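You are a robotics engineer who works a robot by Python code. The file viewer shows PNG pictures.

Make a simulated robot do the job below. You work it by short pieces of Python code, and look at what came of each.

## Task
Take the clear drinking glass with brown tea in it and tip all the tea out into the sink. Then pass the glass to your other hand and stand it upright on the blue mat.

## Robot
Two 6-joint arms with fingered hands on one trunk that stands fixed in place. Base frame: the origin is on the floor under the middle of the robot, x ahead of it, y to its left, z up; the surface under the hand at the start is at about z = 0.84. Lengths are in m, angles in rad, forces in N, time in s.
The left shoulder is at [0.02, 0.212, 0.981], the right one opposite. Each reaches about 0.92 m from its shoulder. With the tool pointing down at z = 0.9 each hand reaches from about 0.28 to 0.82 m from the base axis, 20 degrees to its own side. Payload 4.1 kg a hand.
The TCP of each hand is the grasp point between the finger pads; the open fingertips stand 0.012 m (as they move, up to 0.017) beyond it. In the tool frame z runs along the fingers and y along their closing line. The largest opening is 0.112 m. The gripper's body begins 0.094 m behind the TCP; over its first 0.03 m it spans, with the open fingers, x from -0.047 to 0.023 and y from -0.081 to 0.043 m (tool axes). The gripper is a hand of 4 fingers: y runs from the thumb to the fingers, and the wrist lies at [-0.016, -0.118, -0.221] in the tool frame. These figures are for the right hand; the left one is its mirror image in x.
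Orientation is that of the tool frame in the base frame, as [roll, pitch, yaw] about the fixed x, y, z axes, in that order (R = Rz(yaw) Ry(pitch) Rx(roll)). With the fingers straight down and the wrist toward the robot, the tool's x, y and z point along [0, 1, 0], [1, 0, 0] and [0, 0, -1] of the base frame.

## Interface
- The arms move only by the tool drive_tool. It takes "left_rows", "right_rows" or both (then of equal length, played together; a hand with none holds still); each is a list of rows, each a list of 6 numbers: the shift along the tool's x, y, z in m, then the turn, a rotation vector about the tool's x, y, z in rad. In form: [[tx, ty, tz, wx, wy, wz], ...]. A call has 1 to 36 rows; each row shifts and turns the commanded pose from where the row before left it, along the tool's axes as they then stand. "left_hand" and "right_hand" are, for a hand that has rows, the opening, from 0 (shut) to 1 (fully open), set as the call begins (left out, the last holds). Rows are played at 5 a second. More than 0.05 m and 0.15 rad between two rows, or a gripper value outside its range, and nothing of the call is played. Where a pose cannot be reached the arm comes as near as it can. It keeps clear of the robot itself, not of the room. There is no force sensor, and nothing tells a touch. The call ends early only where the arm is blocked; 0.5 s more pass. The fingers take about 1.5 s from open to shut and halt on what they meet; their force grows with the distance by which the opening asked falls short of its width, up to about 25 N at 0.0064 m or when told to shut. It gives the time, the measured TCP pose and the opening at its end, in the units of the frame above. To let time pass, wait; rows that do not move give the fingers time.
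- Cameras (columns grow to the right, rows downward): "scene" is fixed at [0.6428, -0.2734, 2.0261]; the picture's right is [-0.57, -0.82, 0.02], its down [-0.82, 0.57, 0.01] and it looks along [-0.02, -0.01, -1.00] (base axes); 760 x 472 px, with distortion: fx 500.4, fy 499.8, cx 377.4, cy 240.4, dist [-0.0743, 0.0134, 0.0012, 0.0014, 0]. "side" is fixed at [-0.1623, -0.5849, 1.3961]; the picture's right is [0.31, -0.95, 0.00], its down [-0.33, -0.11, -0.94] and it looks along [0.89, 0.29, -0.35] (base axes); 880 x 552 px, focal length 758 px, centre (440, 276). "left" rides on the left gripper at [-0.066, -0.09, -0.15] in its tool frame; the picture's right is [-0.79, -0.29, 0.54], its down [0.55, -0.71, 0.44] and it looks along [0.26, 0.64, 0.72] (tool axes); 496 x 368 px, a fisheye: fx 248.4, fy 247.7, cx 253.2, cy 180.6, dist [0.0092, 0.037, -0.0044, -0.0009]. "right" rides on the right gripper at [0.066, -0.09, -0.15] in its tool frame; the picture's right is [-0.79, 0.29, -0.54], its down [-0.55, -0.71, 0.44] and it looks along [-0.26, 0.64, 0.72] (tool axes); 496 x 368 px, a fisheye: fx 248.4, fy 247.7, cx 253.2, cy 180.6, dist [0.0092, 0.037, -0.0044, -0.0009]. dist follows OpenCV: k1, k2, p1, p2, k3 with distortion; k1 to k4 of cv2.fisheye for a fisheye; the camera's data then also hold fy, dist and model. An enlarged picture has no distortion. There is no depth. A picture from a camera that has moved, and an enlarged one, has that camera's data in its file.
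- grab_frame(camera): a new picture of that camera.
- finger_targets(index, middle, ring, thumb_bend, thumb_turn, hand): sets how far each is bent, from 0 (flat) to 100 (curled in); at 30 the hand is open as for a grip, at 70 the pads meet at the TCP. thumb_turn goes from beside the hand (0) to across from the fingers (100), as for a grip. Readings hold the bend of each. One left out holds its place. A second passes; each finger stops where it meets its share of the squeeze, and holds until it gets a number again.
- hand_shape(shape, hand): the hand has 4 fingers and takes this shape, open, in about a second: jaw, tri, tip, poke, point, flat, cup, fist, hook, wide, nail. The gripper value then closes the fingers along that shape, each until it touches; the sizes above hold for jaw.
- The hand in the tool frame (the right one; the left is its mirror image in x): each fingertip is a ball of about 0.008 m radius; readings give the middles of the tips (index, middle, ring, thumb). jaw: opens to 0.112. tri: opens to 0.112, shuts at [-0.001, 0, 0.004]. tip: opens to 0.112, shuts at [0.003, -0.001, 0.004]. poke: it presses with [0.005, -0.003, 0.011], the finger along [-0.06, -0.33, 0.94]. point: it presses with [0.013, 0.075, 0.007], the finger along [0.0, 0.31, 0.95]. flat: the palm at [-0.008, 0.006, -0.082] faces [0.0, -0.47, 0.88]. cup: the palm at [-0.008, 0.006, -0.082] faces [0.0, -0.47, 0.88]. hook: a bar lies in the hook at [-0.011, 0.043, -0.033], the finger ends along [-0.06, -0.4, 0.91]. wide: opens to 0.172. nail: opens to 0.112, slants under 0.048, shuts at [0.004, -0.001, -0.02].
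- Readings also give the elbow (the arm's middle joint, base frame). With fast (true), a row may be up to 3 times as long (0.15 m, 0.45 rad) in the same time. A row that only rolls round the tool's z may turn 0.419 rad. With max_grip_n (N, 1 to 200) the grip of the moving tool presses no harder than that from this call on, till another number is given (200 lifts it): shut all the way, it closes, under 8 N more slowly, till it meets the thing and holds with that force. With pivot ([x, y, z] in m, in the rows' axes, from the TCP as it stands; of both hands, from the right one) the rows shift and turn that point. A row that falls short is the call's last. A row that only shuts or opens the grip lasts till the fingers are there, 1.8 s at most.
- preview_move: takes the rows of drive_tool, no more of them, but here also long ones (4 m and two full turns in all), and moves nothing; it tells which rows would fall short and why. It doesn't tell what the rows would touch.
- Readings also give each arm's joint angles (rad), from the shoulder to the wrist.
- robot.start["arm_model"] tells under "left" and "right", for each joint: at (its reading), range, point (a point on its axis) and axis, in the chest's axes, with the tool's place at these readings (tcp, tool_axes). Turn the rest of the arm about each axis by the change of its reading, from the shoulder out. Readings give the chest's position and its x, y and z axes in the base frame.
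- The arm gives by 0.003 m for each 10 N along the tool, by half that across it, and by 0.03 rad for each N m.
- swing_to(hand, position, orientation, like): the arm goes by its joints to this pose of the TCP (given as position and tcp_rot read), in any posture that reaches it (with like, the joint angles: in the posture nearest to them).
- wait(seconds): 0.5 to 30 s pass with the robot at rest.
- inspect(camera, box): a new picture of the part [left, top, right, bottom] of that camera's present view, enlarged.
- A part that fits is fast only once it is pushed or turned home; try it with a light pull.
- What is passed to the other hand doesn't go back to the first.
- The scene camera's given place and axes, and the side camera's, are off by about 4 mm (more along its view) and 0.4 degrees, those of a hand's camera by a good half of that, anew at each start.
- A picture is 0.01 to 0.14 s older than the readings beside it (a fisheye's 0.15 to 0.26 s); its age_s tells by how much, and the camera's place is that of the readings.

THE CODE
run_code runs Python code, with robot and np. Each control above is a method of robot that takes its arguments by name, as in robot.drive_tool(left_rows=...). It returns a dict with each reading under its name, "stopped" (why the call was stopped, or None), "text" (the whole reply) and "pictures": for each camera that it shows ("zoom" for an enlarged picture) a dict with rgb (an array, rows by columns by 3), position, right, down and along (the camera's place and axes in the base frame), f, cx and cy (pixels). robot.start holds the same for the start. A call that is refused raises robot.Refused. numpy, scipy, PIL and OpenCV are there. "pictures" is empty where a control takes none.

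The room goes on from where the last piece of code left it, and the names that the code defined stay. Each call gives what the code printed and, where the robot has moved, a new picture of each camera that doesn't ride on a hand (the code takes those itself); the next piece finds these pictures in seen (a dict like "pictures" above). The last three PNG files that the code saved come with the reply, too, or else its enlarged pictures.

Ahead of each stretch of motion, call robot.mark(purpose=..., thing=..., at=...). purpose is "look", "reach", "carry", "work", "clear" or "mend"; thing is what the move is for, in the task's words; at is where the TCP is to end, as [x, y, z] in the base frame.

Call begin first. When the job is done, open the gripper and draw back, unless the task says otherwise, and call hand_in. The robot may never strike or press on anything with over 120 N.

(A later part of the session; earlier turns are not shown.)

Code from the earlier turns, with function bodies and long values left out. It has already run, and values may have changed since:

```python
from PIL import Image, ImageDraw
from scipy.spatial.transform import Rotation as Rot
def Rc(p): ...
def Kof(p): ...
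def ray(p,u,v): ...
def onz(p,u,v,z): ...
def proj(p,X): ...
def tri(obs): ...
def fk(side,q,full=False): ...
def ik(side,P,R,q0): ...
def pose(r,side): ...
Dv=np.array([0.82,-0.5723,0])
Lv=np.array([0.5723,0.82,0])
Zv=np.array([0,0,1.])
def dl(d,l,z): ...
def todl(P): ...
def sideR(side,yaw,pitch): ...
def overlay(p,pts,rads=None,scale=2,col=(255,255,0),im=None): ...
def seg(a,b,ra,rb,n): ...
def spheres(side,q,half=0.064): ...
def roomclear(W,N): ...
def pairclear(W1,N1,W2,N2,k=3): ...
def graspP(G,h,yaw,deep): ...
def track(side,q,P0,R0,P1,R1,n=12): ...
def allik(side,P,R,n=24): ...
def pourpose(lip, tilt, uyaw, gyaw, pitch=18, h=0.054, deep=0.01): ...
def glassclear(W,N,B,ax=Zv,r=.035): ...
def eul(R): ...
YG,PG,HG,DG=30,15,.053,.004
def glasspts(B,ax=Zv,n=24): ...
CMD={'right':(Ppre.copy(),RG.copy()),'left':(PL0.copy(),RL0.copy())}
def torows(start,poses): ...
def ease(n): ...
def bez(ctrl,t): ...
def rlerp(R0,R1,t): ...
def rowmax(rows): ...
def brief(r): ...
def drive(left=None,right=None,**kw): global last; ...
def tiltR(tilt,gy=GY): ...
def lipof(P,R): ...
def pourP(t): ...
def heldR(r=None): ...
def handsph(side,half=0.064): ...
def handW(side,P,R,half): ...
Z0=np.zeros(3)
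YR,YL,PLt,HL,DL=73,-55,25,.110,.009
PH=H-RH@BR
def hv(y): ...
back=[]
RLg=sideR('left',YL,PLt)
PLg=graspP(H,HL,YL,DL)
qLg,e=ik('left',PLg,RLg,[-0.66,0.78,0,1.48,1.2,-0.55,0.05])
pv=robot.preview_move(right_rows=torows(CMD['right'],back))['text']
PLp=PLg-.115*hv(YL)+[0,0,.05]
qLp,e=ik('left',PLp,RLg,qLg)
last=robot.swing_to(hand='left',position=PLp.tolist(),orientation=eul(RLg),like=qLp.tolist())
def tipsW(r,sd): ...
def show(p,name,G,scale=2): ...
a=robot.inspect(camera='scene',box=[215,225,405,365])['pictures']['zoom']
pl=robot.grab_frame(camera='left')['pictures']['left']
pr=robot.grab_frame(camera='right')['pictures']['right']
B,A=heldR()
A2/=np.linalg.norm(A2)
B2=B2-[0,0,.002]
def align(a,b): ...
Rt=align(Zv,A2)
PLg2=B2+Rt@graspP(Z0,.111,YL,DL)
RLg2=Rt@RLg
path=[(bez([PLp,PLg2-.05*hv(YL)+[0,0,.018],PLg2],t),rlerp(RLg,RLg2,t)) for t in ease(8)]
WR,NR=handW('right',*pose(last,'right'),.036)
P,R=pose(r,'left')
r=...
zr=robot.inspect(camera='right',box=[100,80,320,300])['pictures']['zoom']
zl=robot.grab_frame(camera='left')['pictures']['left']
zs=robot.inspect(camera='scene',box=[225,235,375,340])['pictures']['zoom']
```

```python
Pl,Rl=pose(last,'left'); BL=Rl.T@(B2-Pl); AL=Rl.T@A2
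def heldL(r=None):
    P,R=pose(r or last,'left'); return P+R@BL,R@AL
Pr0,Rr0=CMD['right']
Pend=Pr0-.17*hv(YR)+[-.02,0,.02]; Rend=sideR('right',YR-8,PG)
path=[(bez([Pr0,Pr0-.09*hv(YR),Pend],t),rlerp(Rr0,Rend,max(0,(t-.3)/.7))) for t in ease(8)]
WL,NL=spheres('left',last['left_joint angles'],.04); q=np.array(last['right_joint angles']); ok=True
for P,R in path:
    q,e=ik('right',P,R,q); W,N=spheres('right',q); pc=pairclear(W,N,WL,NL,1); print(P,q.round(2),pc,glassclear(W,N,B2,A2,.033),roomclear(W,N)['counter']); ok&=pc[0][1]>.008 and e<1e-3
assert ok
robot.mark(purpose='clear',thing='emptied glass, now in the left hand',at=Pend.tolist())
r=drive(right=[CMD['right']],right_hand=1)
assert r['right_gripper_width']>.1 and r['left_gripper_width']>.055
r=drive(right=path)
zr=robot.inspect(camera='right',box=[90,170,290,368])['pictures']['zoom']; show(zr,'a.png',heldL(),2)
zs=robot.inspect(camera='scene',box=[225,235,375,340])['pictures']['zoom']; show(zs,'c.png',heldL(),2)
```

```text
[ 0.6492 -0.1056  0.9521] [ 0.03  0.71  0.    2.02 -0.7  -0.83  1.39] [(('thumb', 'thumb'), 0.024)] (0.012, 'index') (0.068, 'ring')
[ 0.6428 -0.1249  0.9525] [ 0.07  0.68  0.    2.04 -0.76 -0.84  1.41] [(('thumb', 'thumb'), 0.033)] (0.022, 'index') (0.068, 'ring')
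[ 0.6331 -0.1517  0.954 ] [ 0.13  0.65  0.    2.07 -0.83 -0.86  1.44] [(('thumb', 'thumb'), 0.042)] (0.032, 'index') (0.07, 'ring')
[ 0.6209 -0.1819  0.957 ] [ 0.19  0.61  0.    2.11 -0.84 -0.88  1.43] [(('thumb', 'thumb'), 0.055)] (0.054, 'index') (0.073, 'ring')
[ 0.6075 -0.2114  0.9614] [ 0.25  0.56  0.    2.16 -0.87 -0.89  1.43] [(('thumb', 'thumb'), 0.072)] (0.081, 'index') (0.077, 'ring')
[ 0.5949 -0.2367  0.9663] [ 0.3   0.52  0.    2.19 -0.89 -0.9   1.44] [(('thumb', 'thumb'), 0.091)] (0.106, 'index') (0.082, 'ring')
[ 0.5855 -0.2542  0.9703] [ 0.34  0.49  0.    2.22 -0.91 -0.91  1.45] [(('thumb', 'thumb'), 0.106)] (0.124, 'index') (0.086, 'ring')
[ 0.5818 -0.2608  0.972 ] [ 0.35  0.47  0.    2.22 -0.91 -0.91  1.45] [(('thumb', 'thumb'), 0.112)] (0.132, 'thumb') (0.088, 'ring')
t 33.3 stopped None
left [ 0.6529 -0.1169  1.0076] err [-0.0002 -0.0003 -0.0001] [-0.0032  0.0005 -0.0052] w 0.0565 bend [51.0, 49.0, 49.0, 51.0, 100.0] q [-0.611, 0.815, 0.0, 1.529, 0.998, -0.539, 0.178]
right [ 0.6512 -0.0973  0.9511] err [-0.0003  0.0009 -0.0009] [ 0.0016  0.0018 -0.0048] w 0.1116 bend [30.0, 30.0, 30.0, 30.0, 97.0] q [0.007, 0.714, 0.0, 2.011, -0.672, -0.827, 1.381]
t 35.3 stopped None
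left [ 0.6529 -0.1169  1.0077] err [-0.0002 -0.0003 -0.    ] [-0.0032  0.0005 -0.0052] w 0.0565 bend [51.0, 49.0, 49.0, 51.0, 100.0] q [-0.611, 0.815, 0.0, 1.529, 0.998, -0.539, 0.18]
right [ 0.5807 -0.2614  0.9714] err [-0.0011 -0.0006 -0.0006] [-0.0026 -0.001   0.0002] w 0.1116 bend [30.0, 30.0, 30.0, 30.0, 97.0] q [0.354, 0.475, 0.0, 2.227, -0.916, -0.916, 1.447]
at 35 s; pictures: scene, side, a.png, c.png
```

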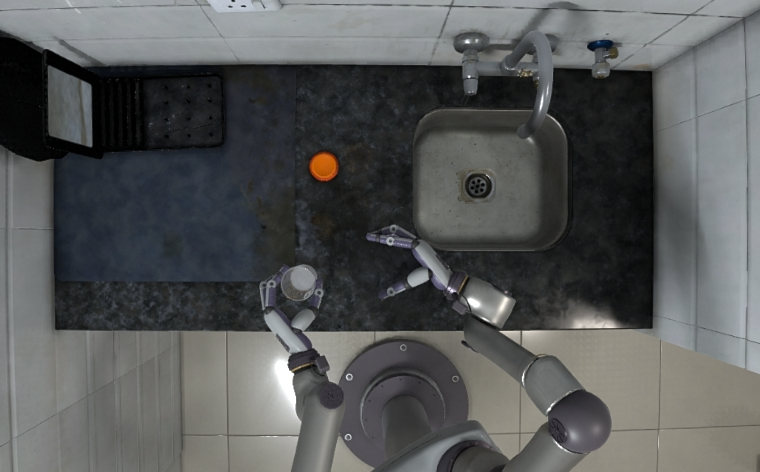

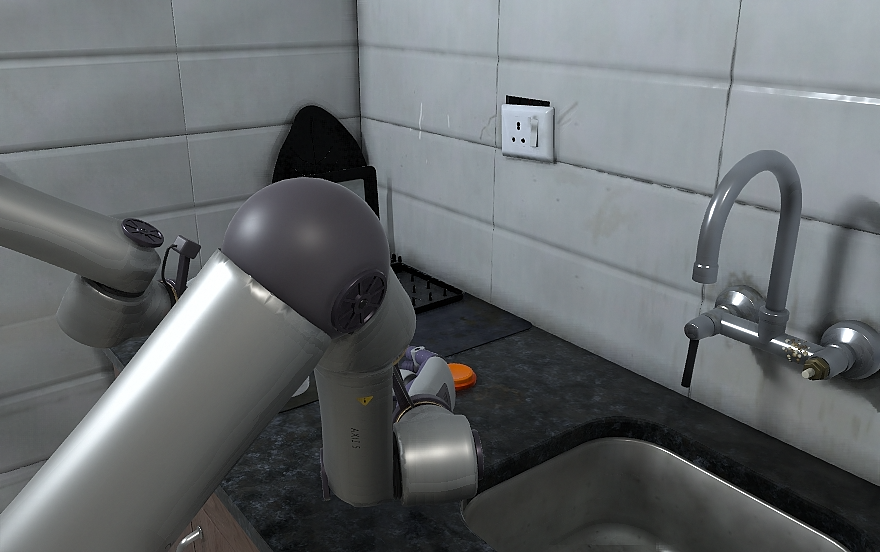

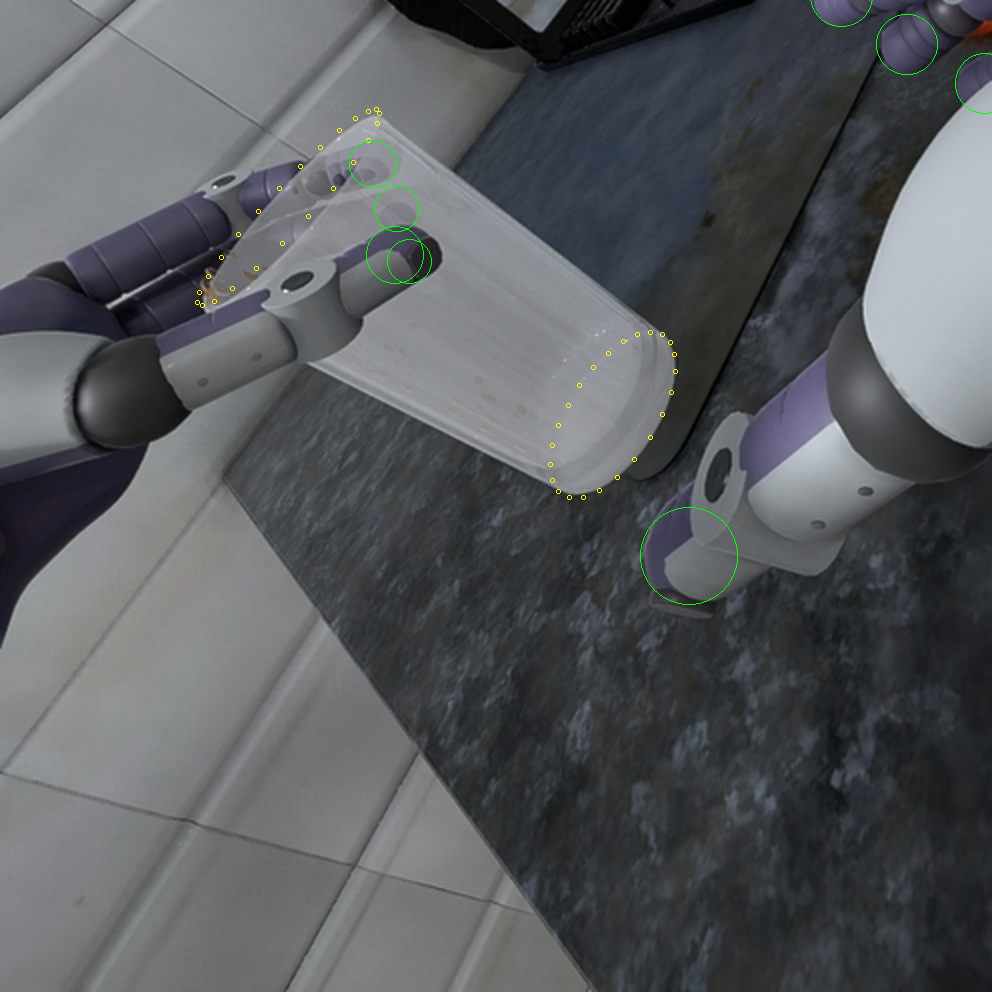

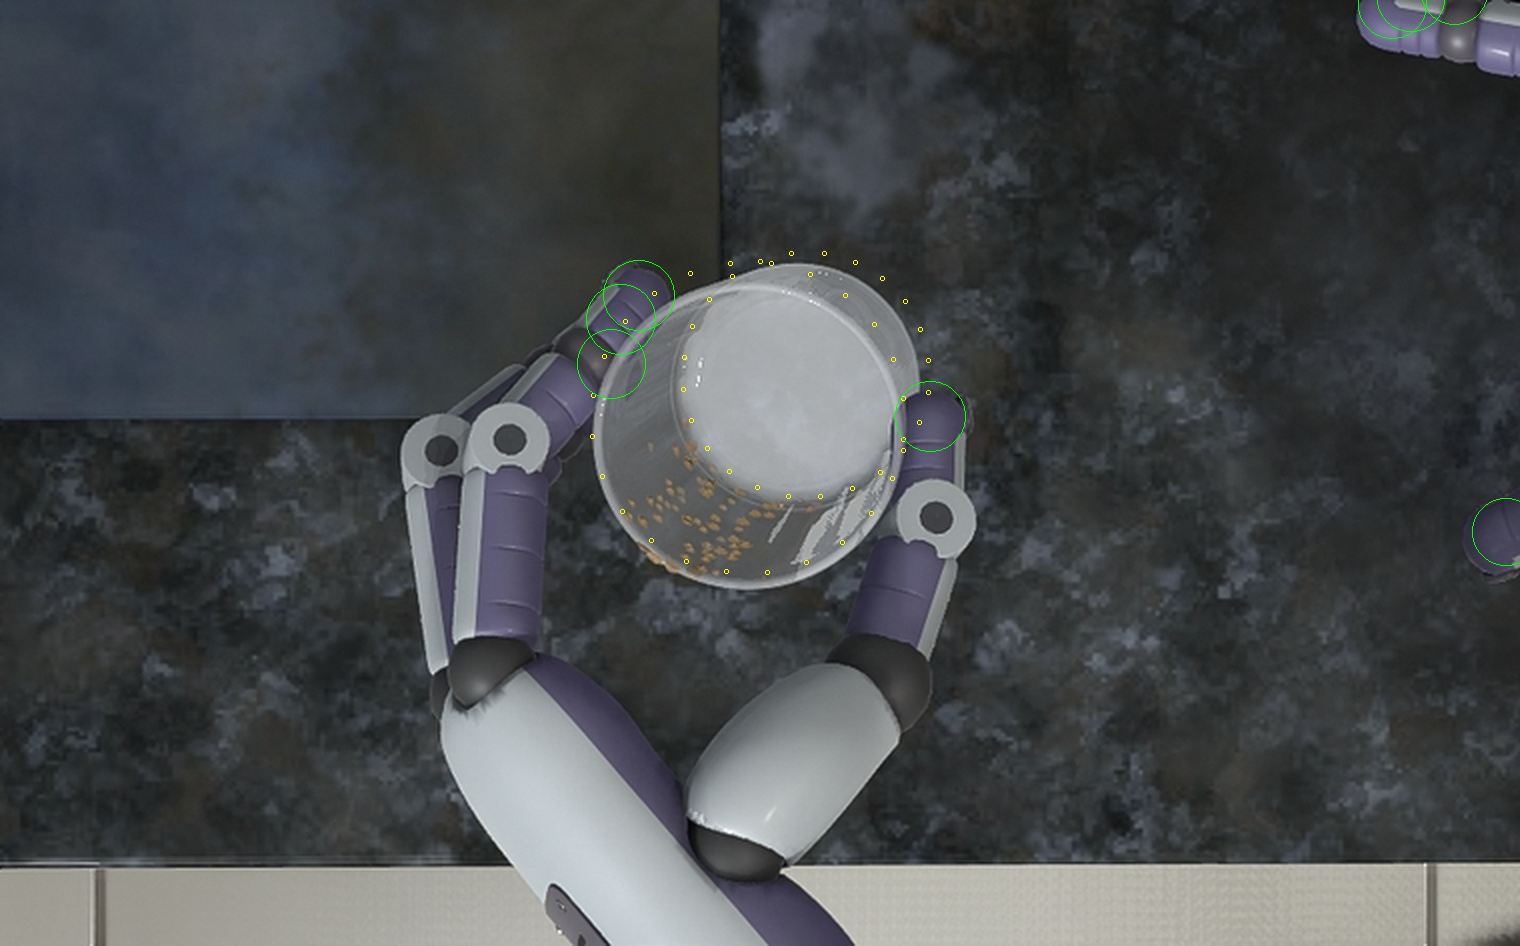

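```python
Bn,An=heldL()
An=An-.006*Dv-.008*Lv; An/=np.linalg.norm(An); Bn=Bn-.001*Dv+.0005*Lv
Pl,Rl=pose(last,'left'); BL=Rl.T@(Bn-Pl); AL=Rl.T@An
T=dl(.68,.43,.8420); YP=-33
Rup=align(Rl@AL,Zv)@Rl
yaw_now=np.degrees(np.arctan2(Rup[1,2],Rup[0,2]))
Rpl=Rot.from_euler('z',YP-yaw_now,degrees=True).as_matrix()@Rup
Ppl=T-Rpl@BL
Pl0,Rl0=CMD['left']
path=[]
Pab=Ppl+[0,0,.012]
for t in ease(11):
    path.append((bez([Pl0,Pl0+(Ppl-Pl0)*[.7,.7,0],Ppl+[0,0,.045],Pab],t),rlerp(Rl0,Rpl,min(1,t*1.08))))
path=path[:-1]+[(Ppl+[0,0,z],Rpl) for z in (.009,.005,.002,0)]
q=np.array(last['left_joint angles']); WR,NR=spheres('right',last['right_joint angles'])
for P,R in path:
    q,e=ik('left',P,R,q); W,N=spheres('left',q,.038); print(todl(P+R@BL),(R@AL).round(3),q.round(2),round(e,4),pairclear(W,N,WR,NR,1))
rows=torows(CMD['left'],path); print(rowmax(rows))
pv=robot.preview_move(left_rows=rows)['text']; print(pv)
assert 'every row is in reach' in pv
robot.mark(purpose='carry',thing='emptied glass, onto the blue mat',at=Ppl.tolist())
r=drive(left=path)
print(heldL())
uv=proj(robot.grab_frame(camera='right')['pictures']['right'],glasspts(*heldL())); c=uv.mean(0)
zr=robot.inspect(camera='right',box=[int(c[0]-55),int(c[1]-55),int(c[0]+55),int(c[1]+55)])['pictures']['zoom']; show(zr,'a.png',heldL(),2)
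zs=robot.inspect(camera='scene',box=[170,195,320,300])['pictures']['zoom']; show(zs,'c.png',heldL(),2)
zl=robot.grab_frame(camera='left')['pictures']['left']; show(zl,'b.png',heldL(),3)
```

```text
[0.5965 0.2921 0.8968] [-0.018 -0.033  0.999] [-0.6   0.82  0.    1.5   1.02 -0.53  0.15] 0.0 [(('thumb', 'thumb'), 0.121)]
[0.6074 0.3108 0.8965] [-0.017 -0.031  0.999] [-0.57  0.85  0.    1.43  1.07 -0.51  0.09] 0.0 [(('thumb', 'index'), 0.137)]
[0.6222 0.336  0.8957] [-0.014 -0.028  1.   ] [-0.53  0.88  0.    1.33  1.15 -0.49 -0.01] 0.0 [(('thumb', 'index'), 0.153)]
[0.638  0.3628 0.8937] [-0.011 -0.024  1.   ] [-0.49  0.93  0.    1.21  1.26 -0.48 -0.14] 0.0 [(('thumb', 'index'), 0.172)]
[0.6525 0.387  0.8902] [-0.008 -0.019  1.   ] [-0.45  0.98  0.    1.09  1.37 -0.48 -0.25] 0.0 [(('wrist', 'thumb'), 0.188)]
[0.6641 0.4061 0.8848] [-0.006 -0.014  1.   ] [-0.43  1.04  0.    0.98  1.46 -0.5  -0.34] 0.0 [(('wrist', 'thumb'), 0.185)]
[0.6723 0.4191 0.8778] [-0.003 -0.009  1.   ] [-0.42  1.09  0.    0.89  1.52 -0.54 -0.38] 0.0 [(('wrist', 'thumb'), 0.179)]
[0.6771 0.4262 0.8698] [-0.002 -0.004  1.   ] [-0.42  1.13  0.    0.83  1.54 -0.59 -0.4 ] 0.0 [(('wrist', 'thumb'), 0.17)]
[0.6793 0.429  0.8621] [-0.    -0.001  1.   ] [-0.43  1.16  0.    0.79  1.55 -0.63 -0.39] 0.0 [(('wrist', 'thumb'), 0.161)]
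[0.6799 0.4299 0.8563] [0. 0. 1.] [-0.42  1.17  0.    0.78  1.54 -0.63 -0.37] 0.0 [(('wrist', 'thumb'), 0.159)]
[0.68  0.43  0.851] [0. 0. 1.] [-0.42  1.18  0.    0.79  1.52 -0.63 -0.35] 0.0 [(('wrist', 'thumb'), 0.157)]
[0.68  0.43  0.847] [0. 0. 1.] [-0.42  1.18  0.    0.79  1.51 -0.63 -0.34] 0.0 [(('wrist', 'thumb'), 0.156)]
[0.68  0.43  0.844] [0. 0. 1.] [-0.42  1.19  0.    0.79  1.5  -0.63 -0.33] 0.0 [(('wrist', 'thumb'), 0.155)]
[0.68  0.43  0.842] [0. 0. 1.] [-0.42  1.19  0.    0.8   1.5  -0.63 -0.32] 0.0 [(('wrist', 'thumb'), 0.154)]
(np.float64(0.0321), np.float64(0.0574))
every row is in reach
left fingertips at the last pose, as now bent (base frame): [[0.837, -0.017, 0.96], [0.832, -0.009, 0.941], [0.821, -0.002, 0.924], [0.795, -0.074, 0.953]]
t 38.5 stopped None
left [ 0.8127 -0.041   0.9547] err [0.0003 0.0001 0.0015] [-0.0009 -0.0017  0.0023] w 0.0561 bend [51.0, 49.0, 49.0, 51.0, 100.0] q [-0.422, 1.19, 0.0, 0.792, 1.499, -0.63, -0.323]
right [ 0.5806 -0.2612  0.9711] err [-0.0012 -0.0004 -0.0009] [-0.0026 -0.001   0.0002] w 0.1116 bend [30.0, 30.0, 30.0, 30.0, 97.0] q [0.354, 0.476, 0.0, 2.227, -0.916, -0.916, 1.447]
(array([ 0.8042, -0.0366,  0.8435]), array([-0.0017,  0.0009,  1.    ]))
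at 38 s; pictures: scene, side, a.png, c.png, b.png
```

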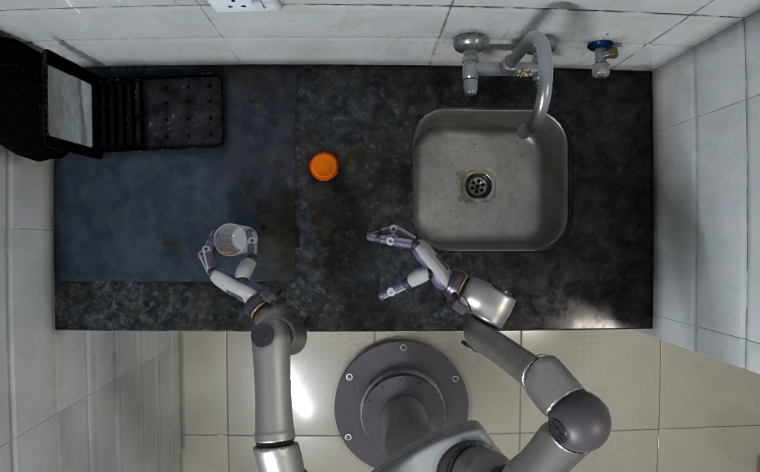

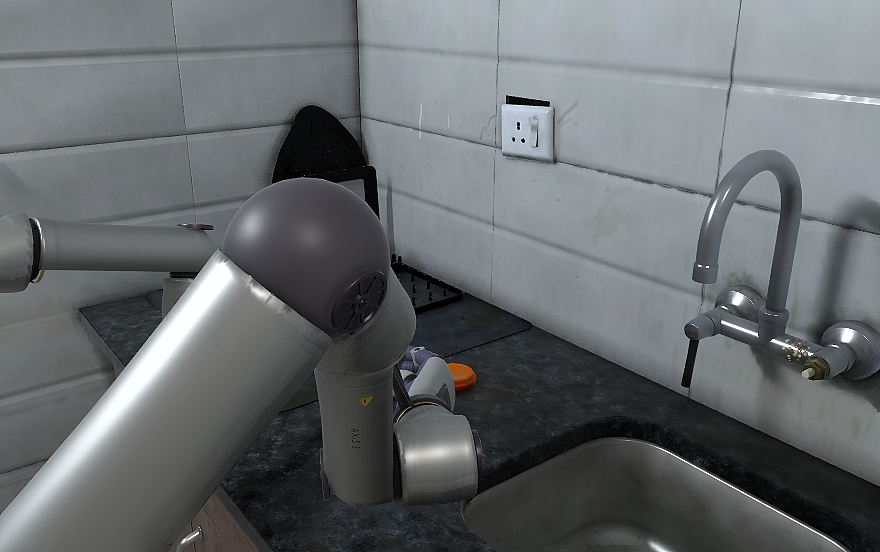

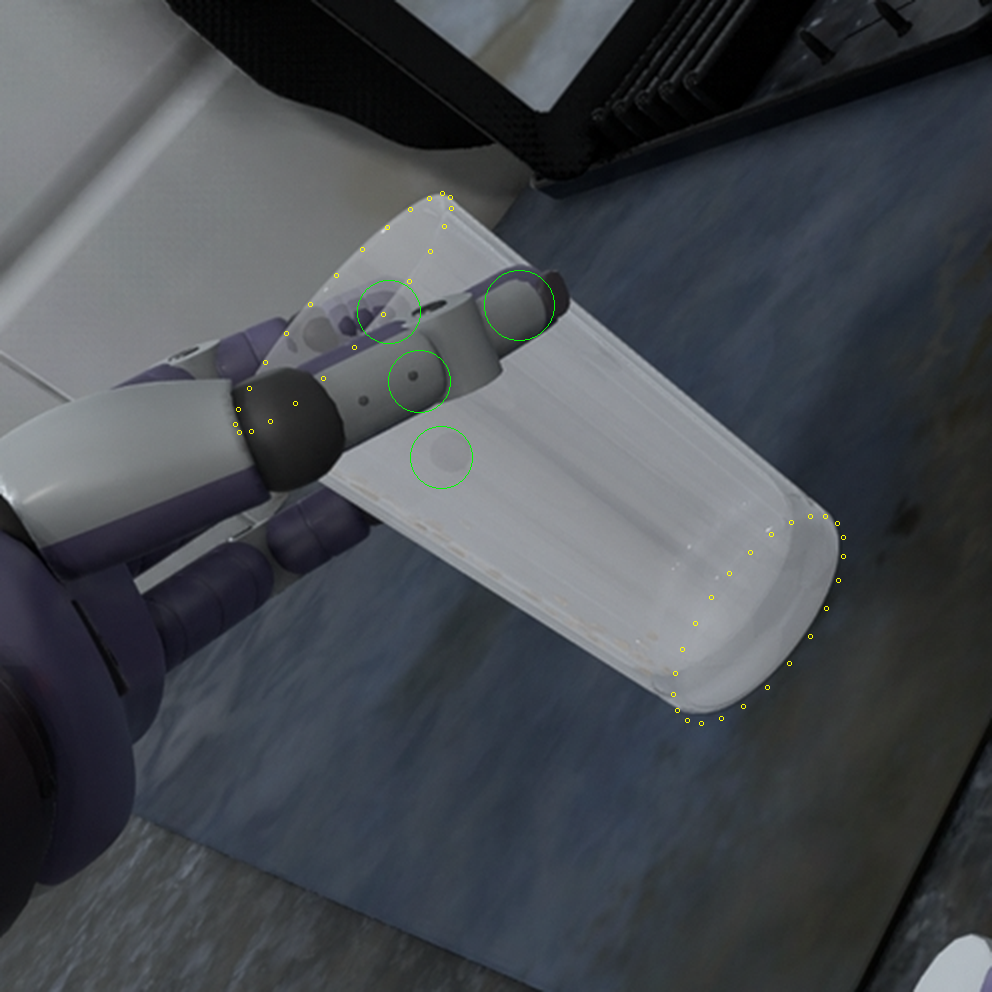

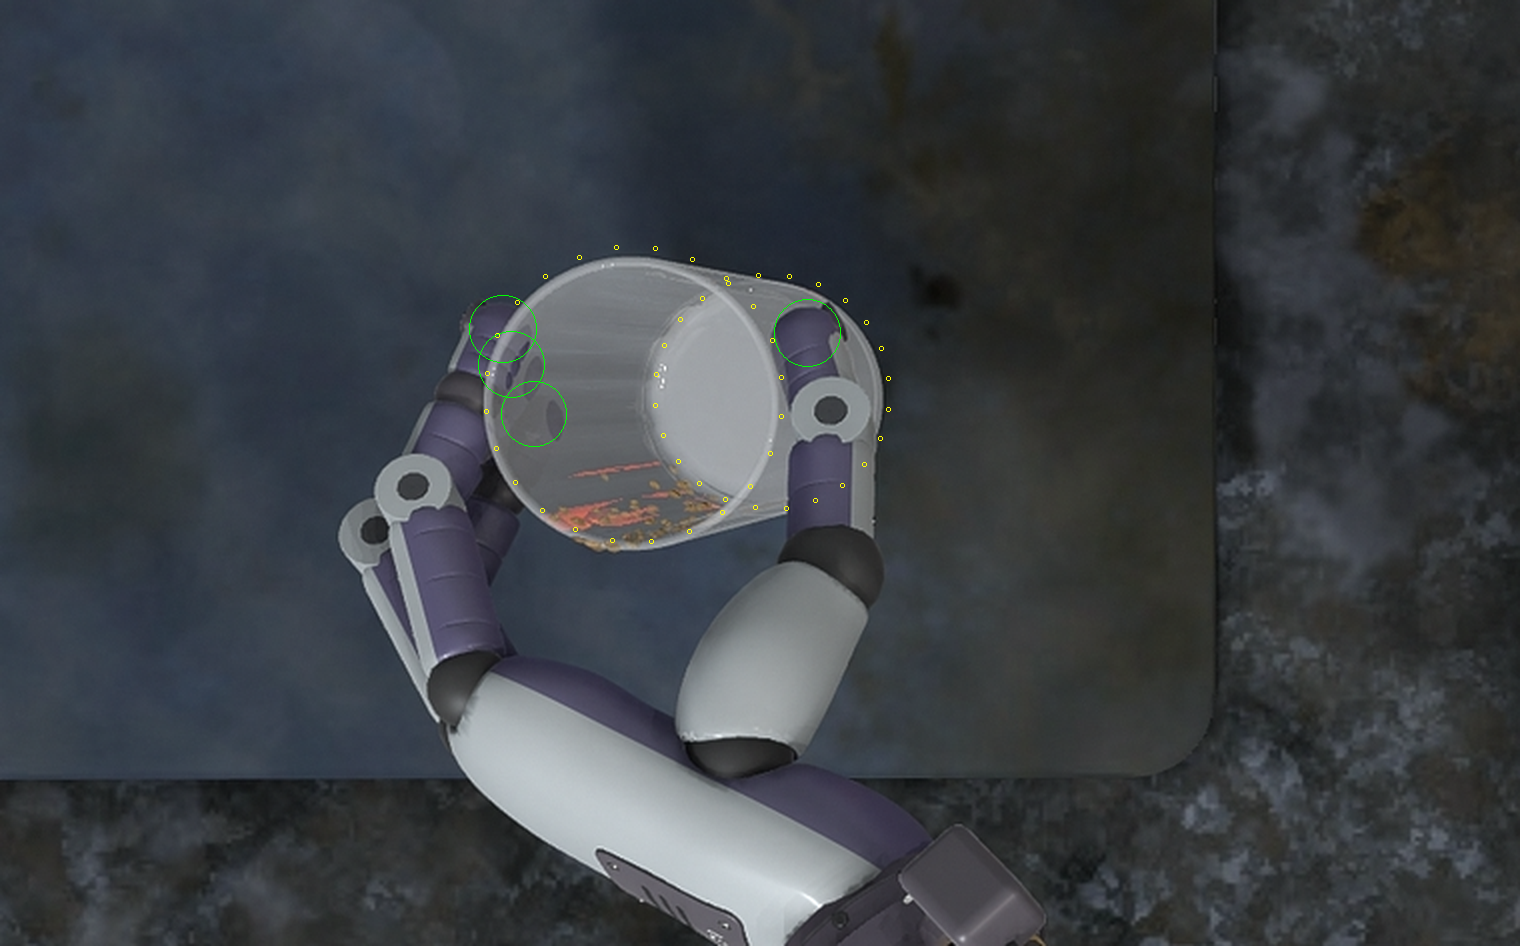

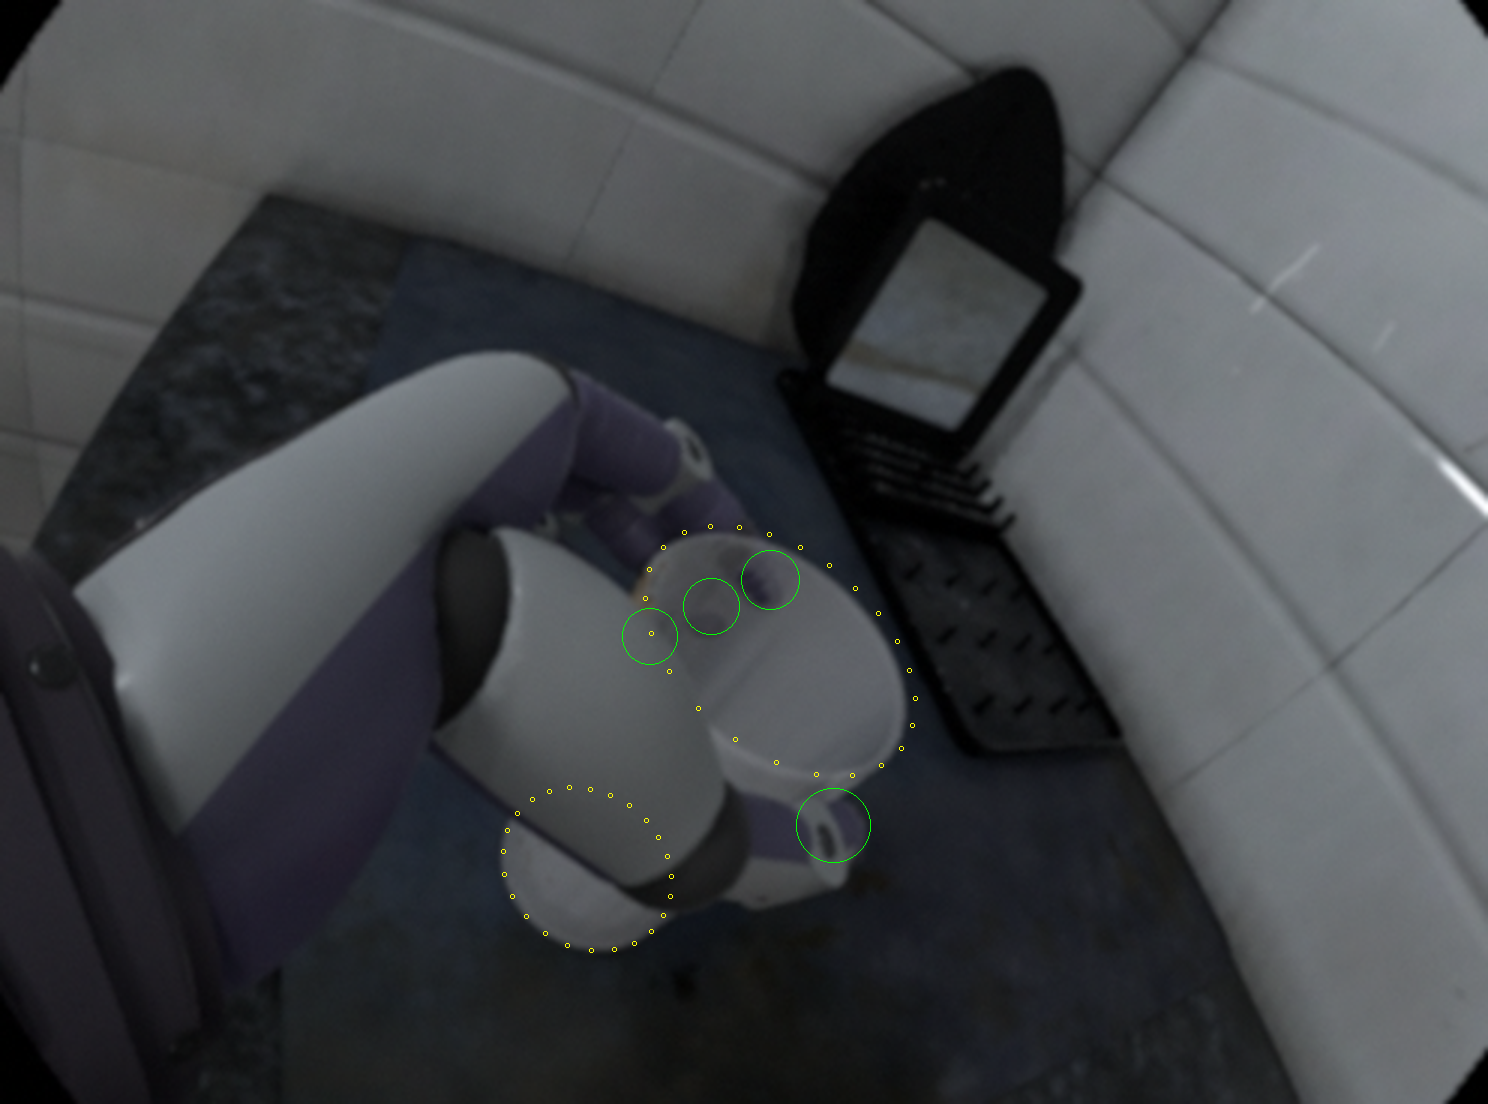

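```python
Bf,Af=heldL()
Pl0,Rl0=CMD['left']; Pend=Pl0-.16*hv(YP)+[0,0,.075]
path=[(bez([Pl0,Pl0-.075*hv(YP)+[0,0,.015],Pend],t),Rl0) for t in ease(8)]
q=np.array(last['left_joint angles']); ok=True
for P,R in path:
    q,e=ik('left',P,R,q); W,N=spheres('left',q); g=glassclear(W,N,Bf,Zv); print(P,q.round(2),g,pairclear(W,N,WR,NR,1)); ok&=g[0]>.003 and e<1e-3
assert ok
robot.mark(purpose='clear',thing='glass standing on the blue mat',at=Pend.tolist())
r=drive(left=[CMD['left']],left_hand=1)
assert r['left_gripper_width']>.1
r=drive(left=path)
zr=robot.inspect(camera='right',box=[int(c[0]-55),int(c[1]-55),int(c[0]+55),int(c[1]+55)])['pictures']['zoom']; show(zr,'a.png',(Bf,Zv),2)
zs=robot.inspect(camera='scene',box=[170,195,320,300])['pictures']['zoom']; show(zs,'c.png',(Bf,Zv),2)
a=robot.inspect(camera='scene',box=[280,50,660,330])['pictures']['zoom']; Image.fromarray(a['rgb']).resize((1520,946)).save('b.png')
```

```text
[ 0.807  -0.0376  0.9545] [-0.42  1.17  0.    0.85  1.46 -0.63 -0.28] (0.009, 'index') [(('wrist', 'thumb'), 0.157)]
[ 0.7925 -0.0282  0.9589] [-0.43  1.11  0.    0.97  1.39 -0.65 -0.18] (0.017, 'thumb') [(('wrist', 'thumb'), 0.165)]
[ 0.7718 -0.0147  0.9672] [-0.44  1.03  0.    1.12  1.3  -0.67 -0.07] (0.028, 'index') [(('wrist', 'thumb'), 0.178)]
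[0.7474 0.0011 0.9794] [-0.45  0.94  0.    1.27  1.24 -0.7   0.02] (0.046, 'index') [(('wrist', 'thumb'), 0.197)]
[0.7225 0.0173 0.9947] [-0.46  0.84  0.    1.41  1.19 -0.72  0.09] (0.071, 'index') [(('wrist', 'thumb'), 0.22)]
[0.7003 0.0317 1.0105] [-0.46  0.76  0.    1.52  1.18 -0.73  0.12] (0.097, 'thumb') [(('thumb', 'thumb'), 0.237)]
[0.6843 0.0421 1.0231] [-0.47  0.7   0.    1.58  1.17 -0.74  0.12] (0.118, 'thumb') [(('thumb', 'thumb'), 0.239)]
[0.6782 0.046  1.0282] [-0.47  0.68  0.    1.61  1.17 -0.74  0.12] (0.126, 'thumb') [(('thumb', 'thumb'), 0.24)]
t 40.1 stopped None
left [ 0.8125 -0.04    0.9534] err [0.0001 0.0011 0.0002] [-0.0002  0.0003  0.0024] w 0.1055 bend [30.0, 30.0, 30.0, 34.0, 99.0] q [-0.422, 1.19, 0.0, 0.792, 1.501, -0.63, -0.325]
right [ 0.5806 -0.2612  0.9711] err [-0.0012 -0.0004 -0.0009] [-0.0026 -0.001   0.0002] w 0.1116 bend [30.0, 30.0, 30.0, 30.0, 97.0] q [0.354, 0.476, 0.0, 2.227, -0.916, -0.916, 1.447]
t 42.1 stopped None
left [0.6778 0.0454 1.0283] err [-0.0004 -0.0006  0.0001] [-0.0002  0.0003  0.0024] w 0.105 bend [30.0, 30.0, 30.0, 34.0, 97.0] q [-0.473, 0.675, 0.0, 1.606, 1.182, -0.742, 0.119]
right [ 0.5806 -0.2612  0.9711] err [-0.0012 -0.0004 -0.0009] [-0.0026 -0.001   0.0002] w 0.1116 bend [30.0, 30.0, 30.0, 30.0, 97.0] q [0.354, 0.476, 0.0, 2.227, -0.916, -0.916, 1.447]
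at 43 s; pictures: scene, side, a.png, c.png, b.png
```

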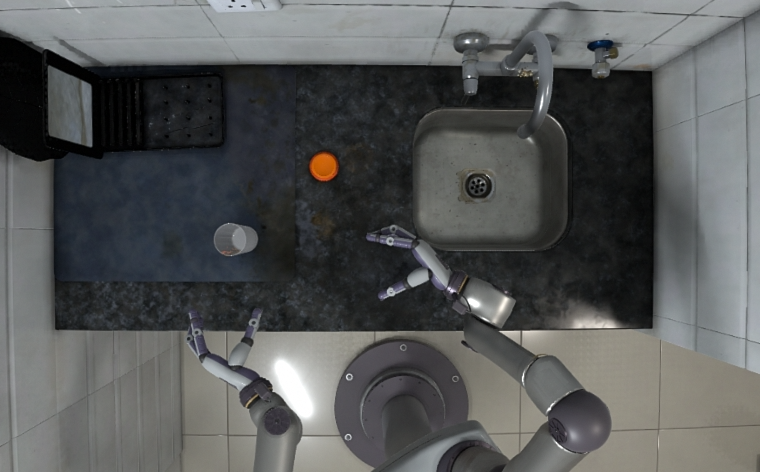

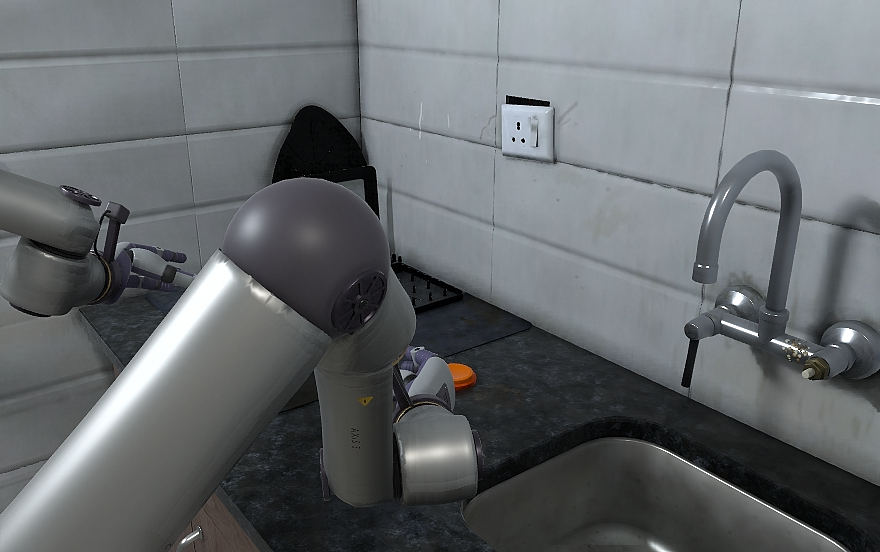

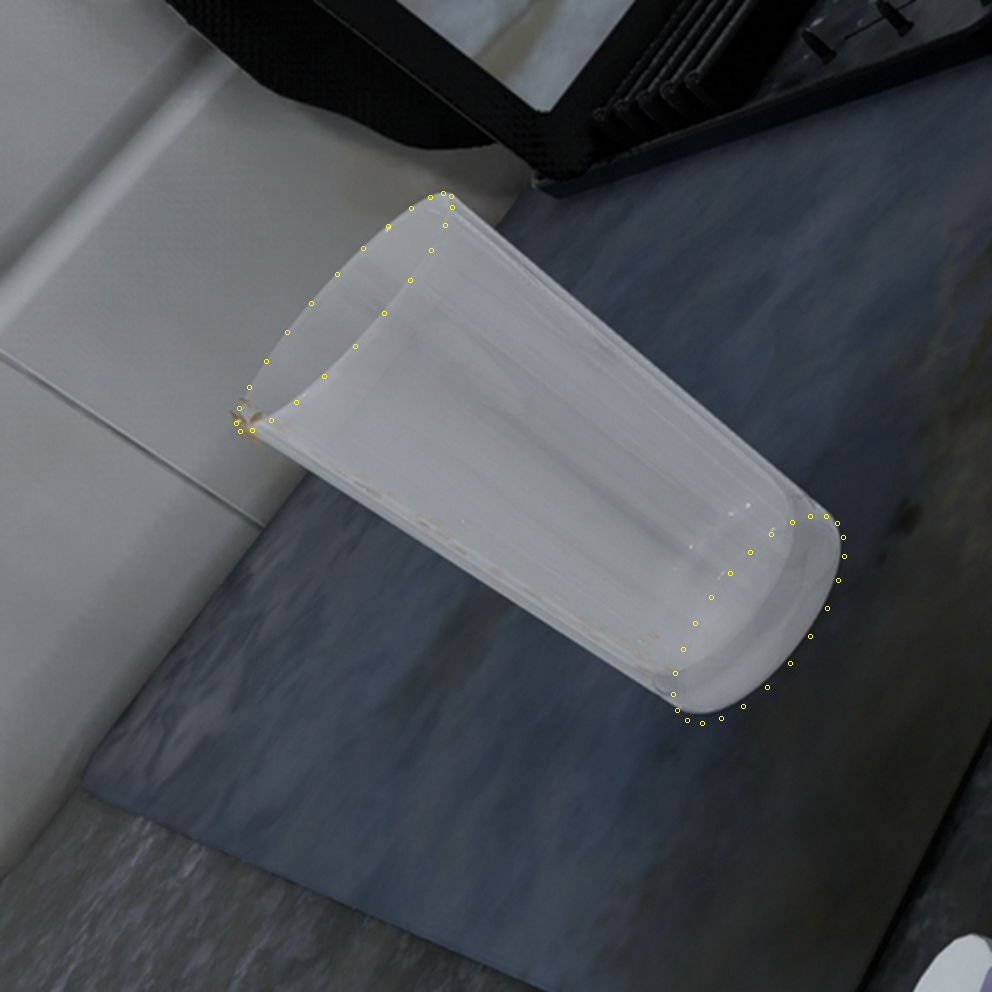

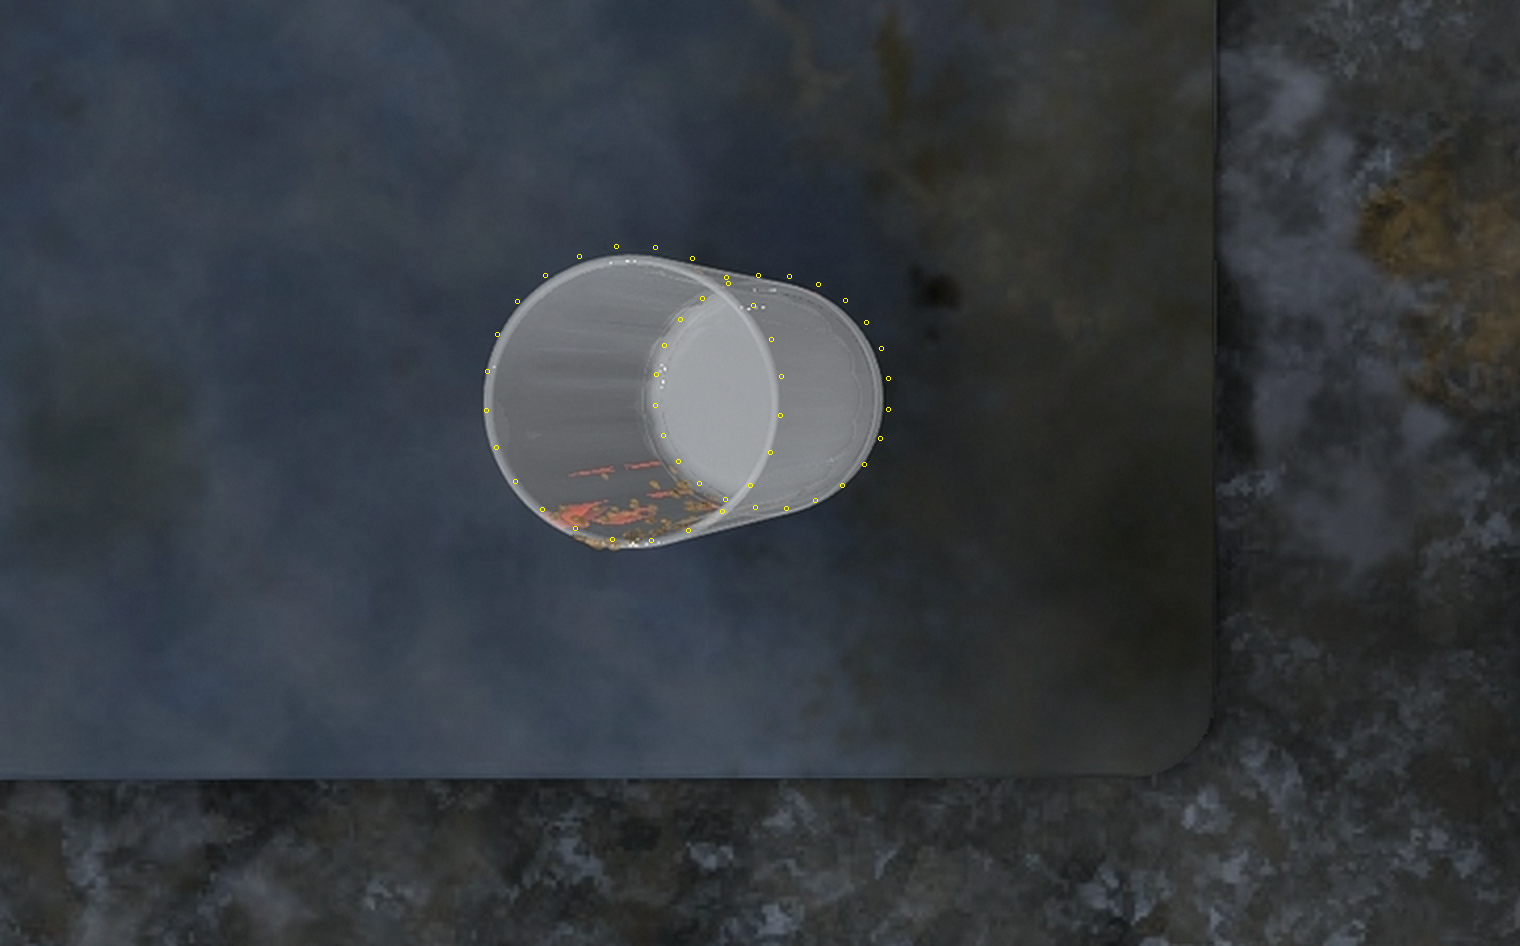

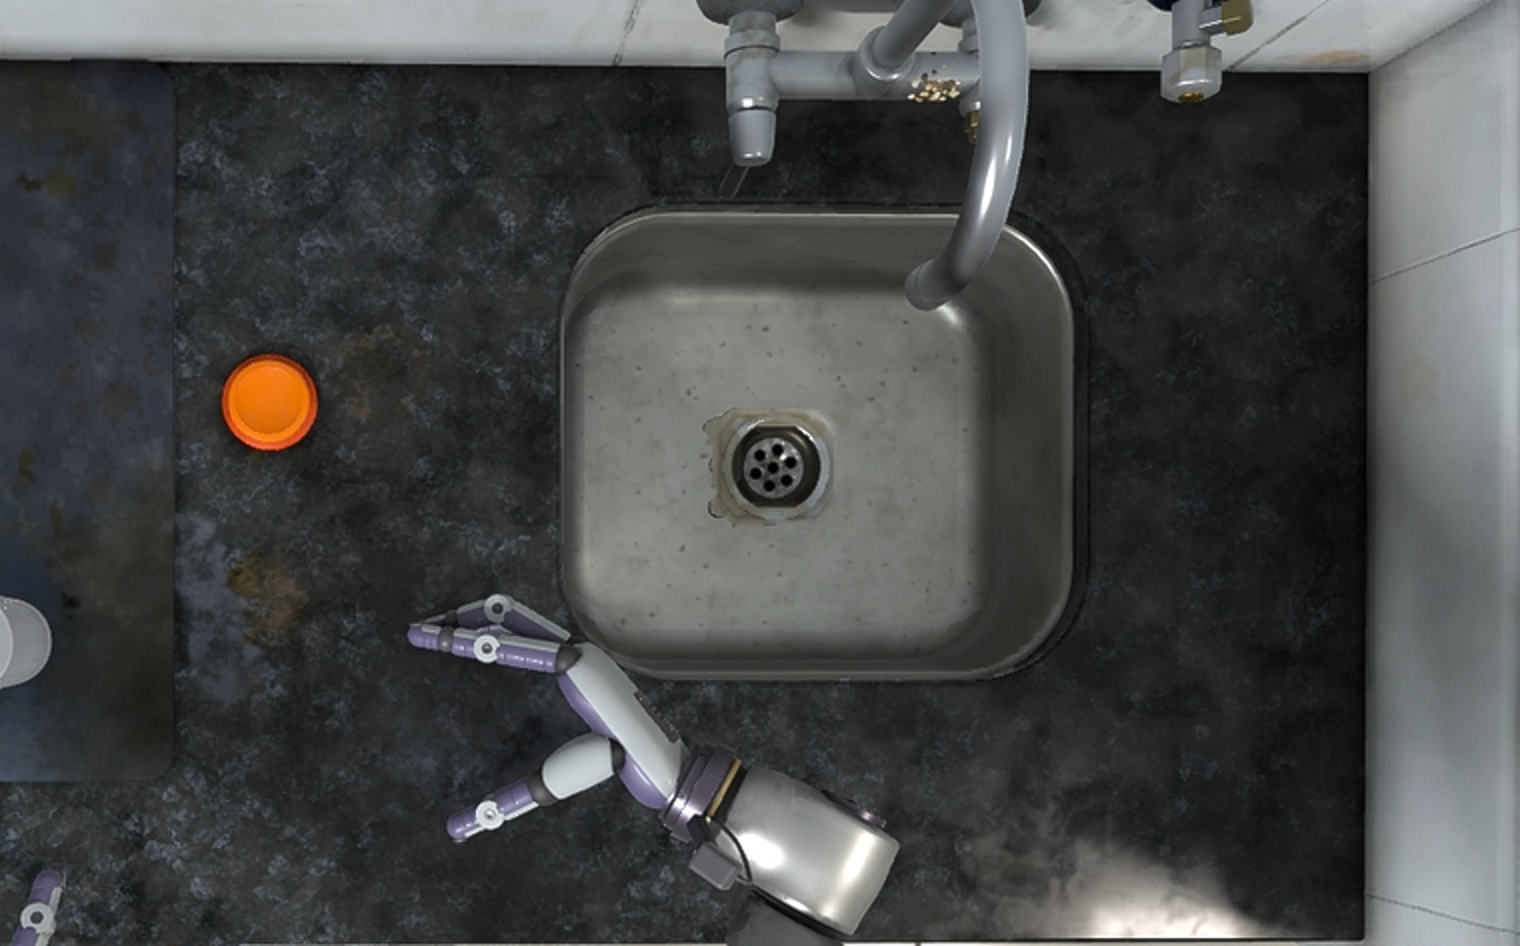

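Request:
hand_in()

```text
Handed in.
```

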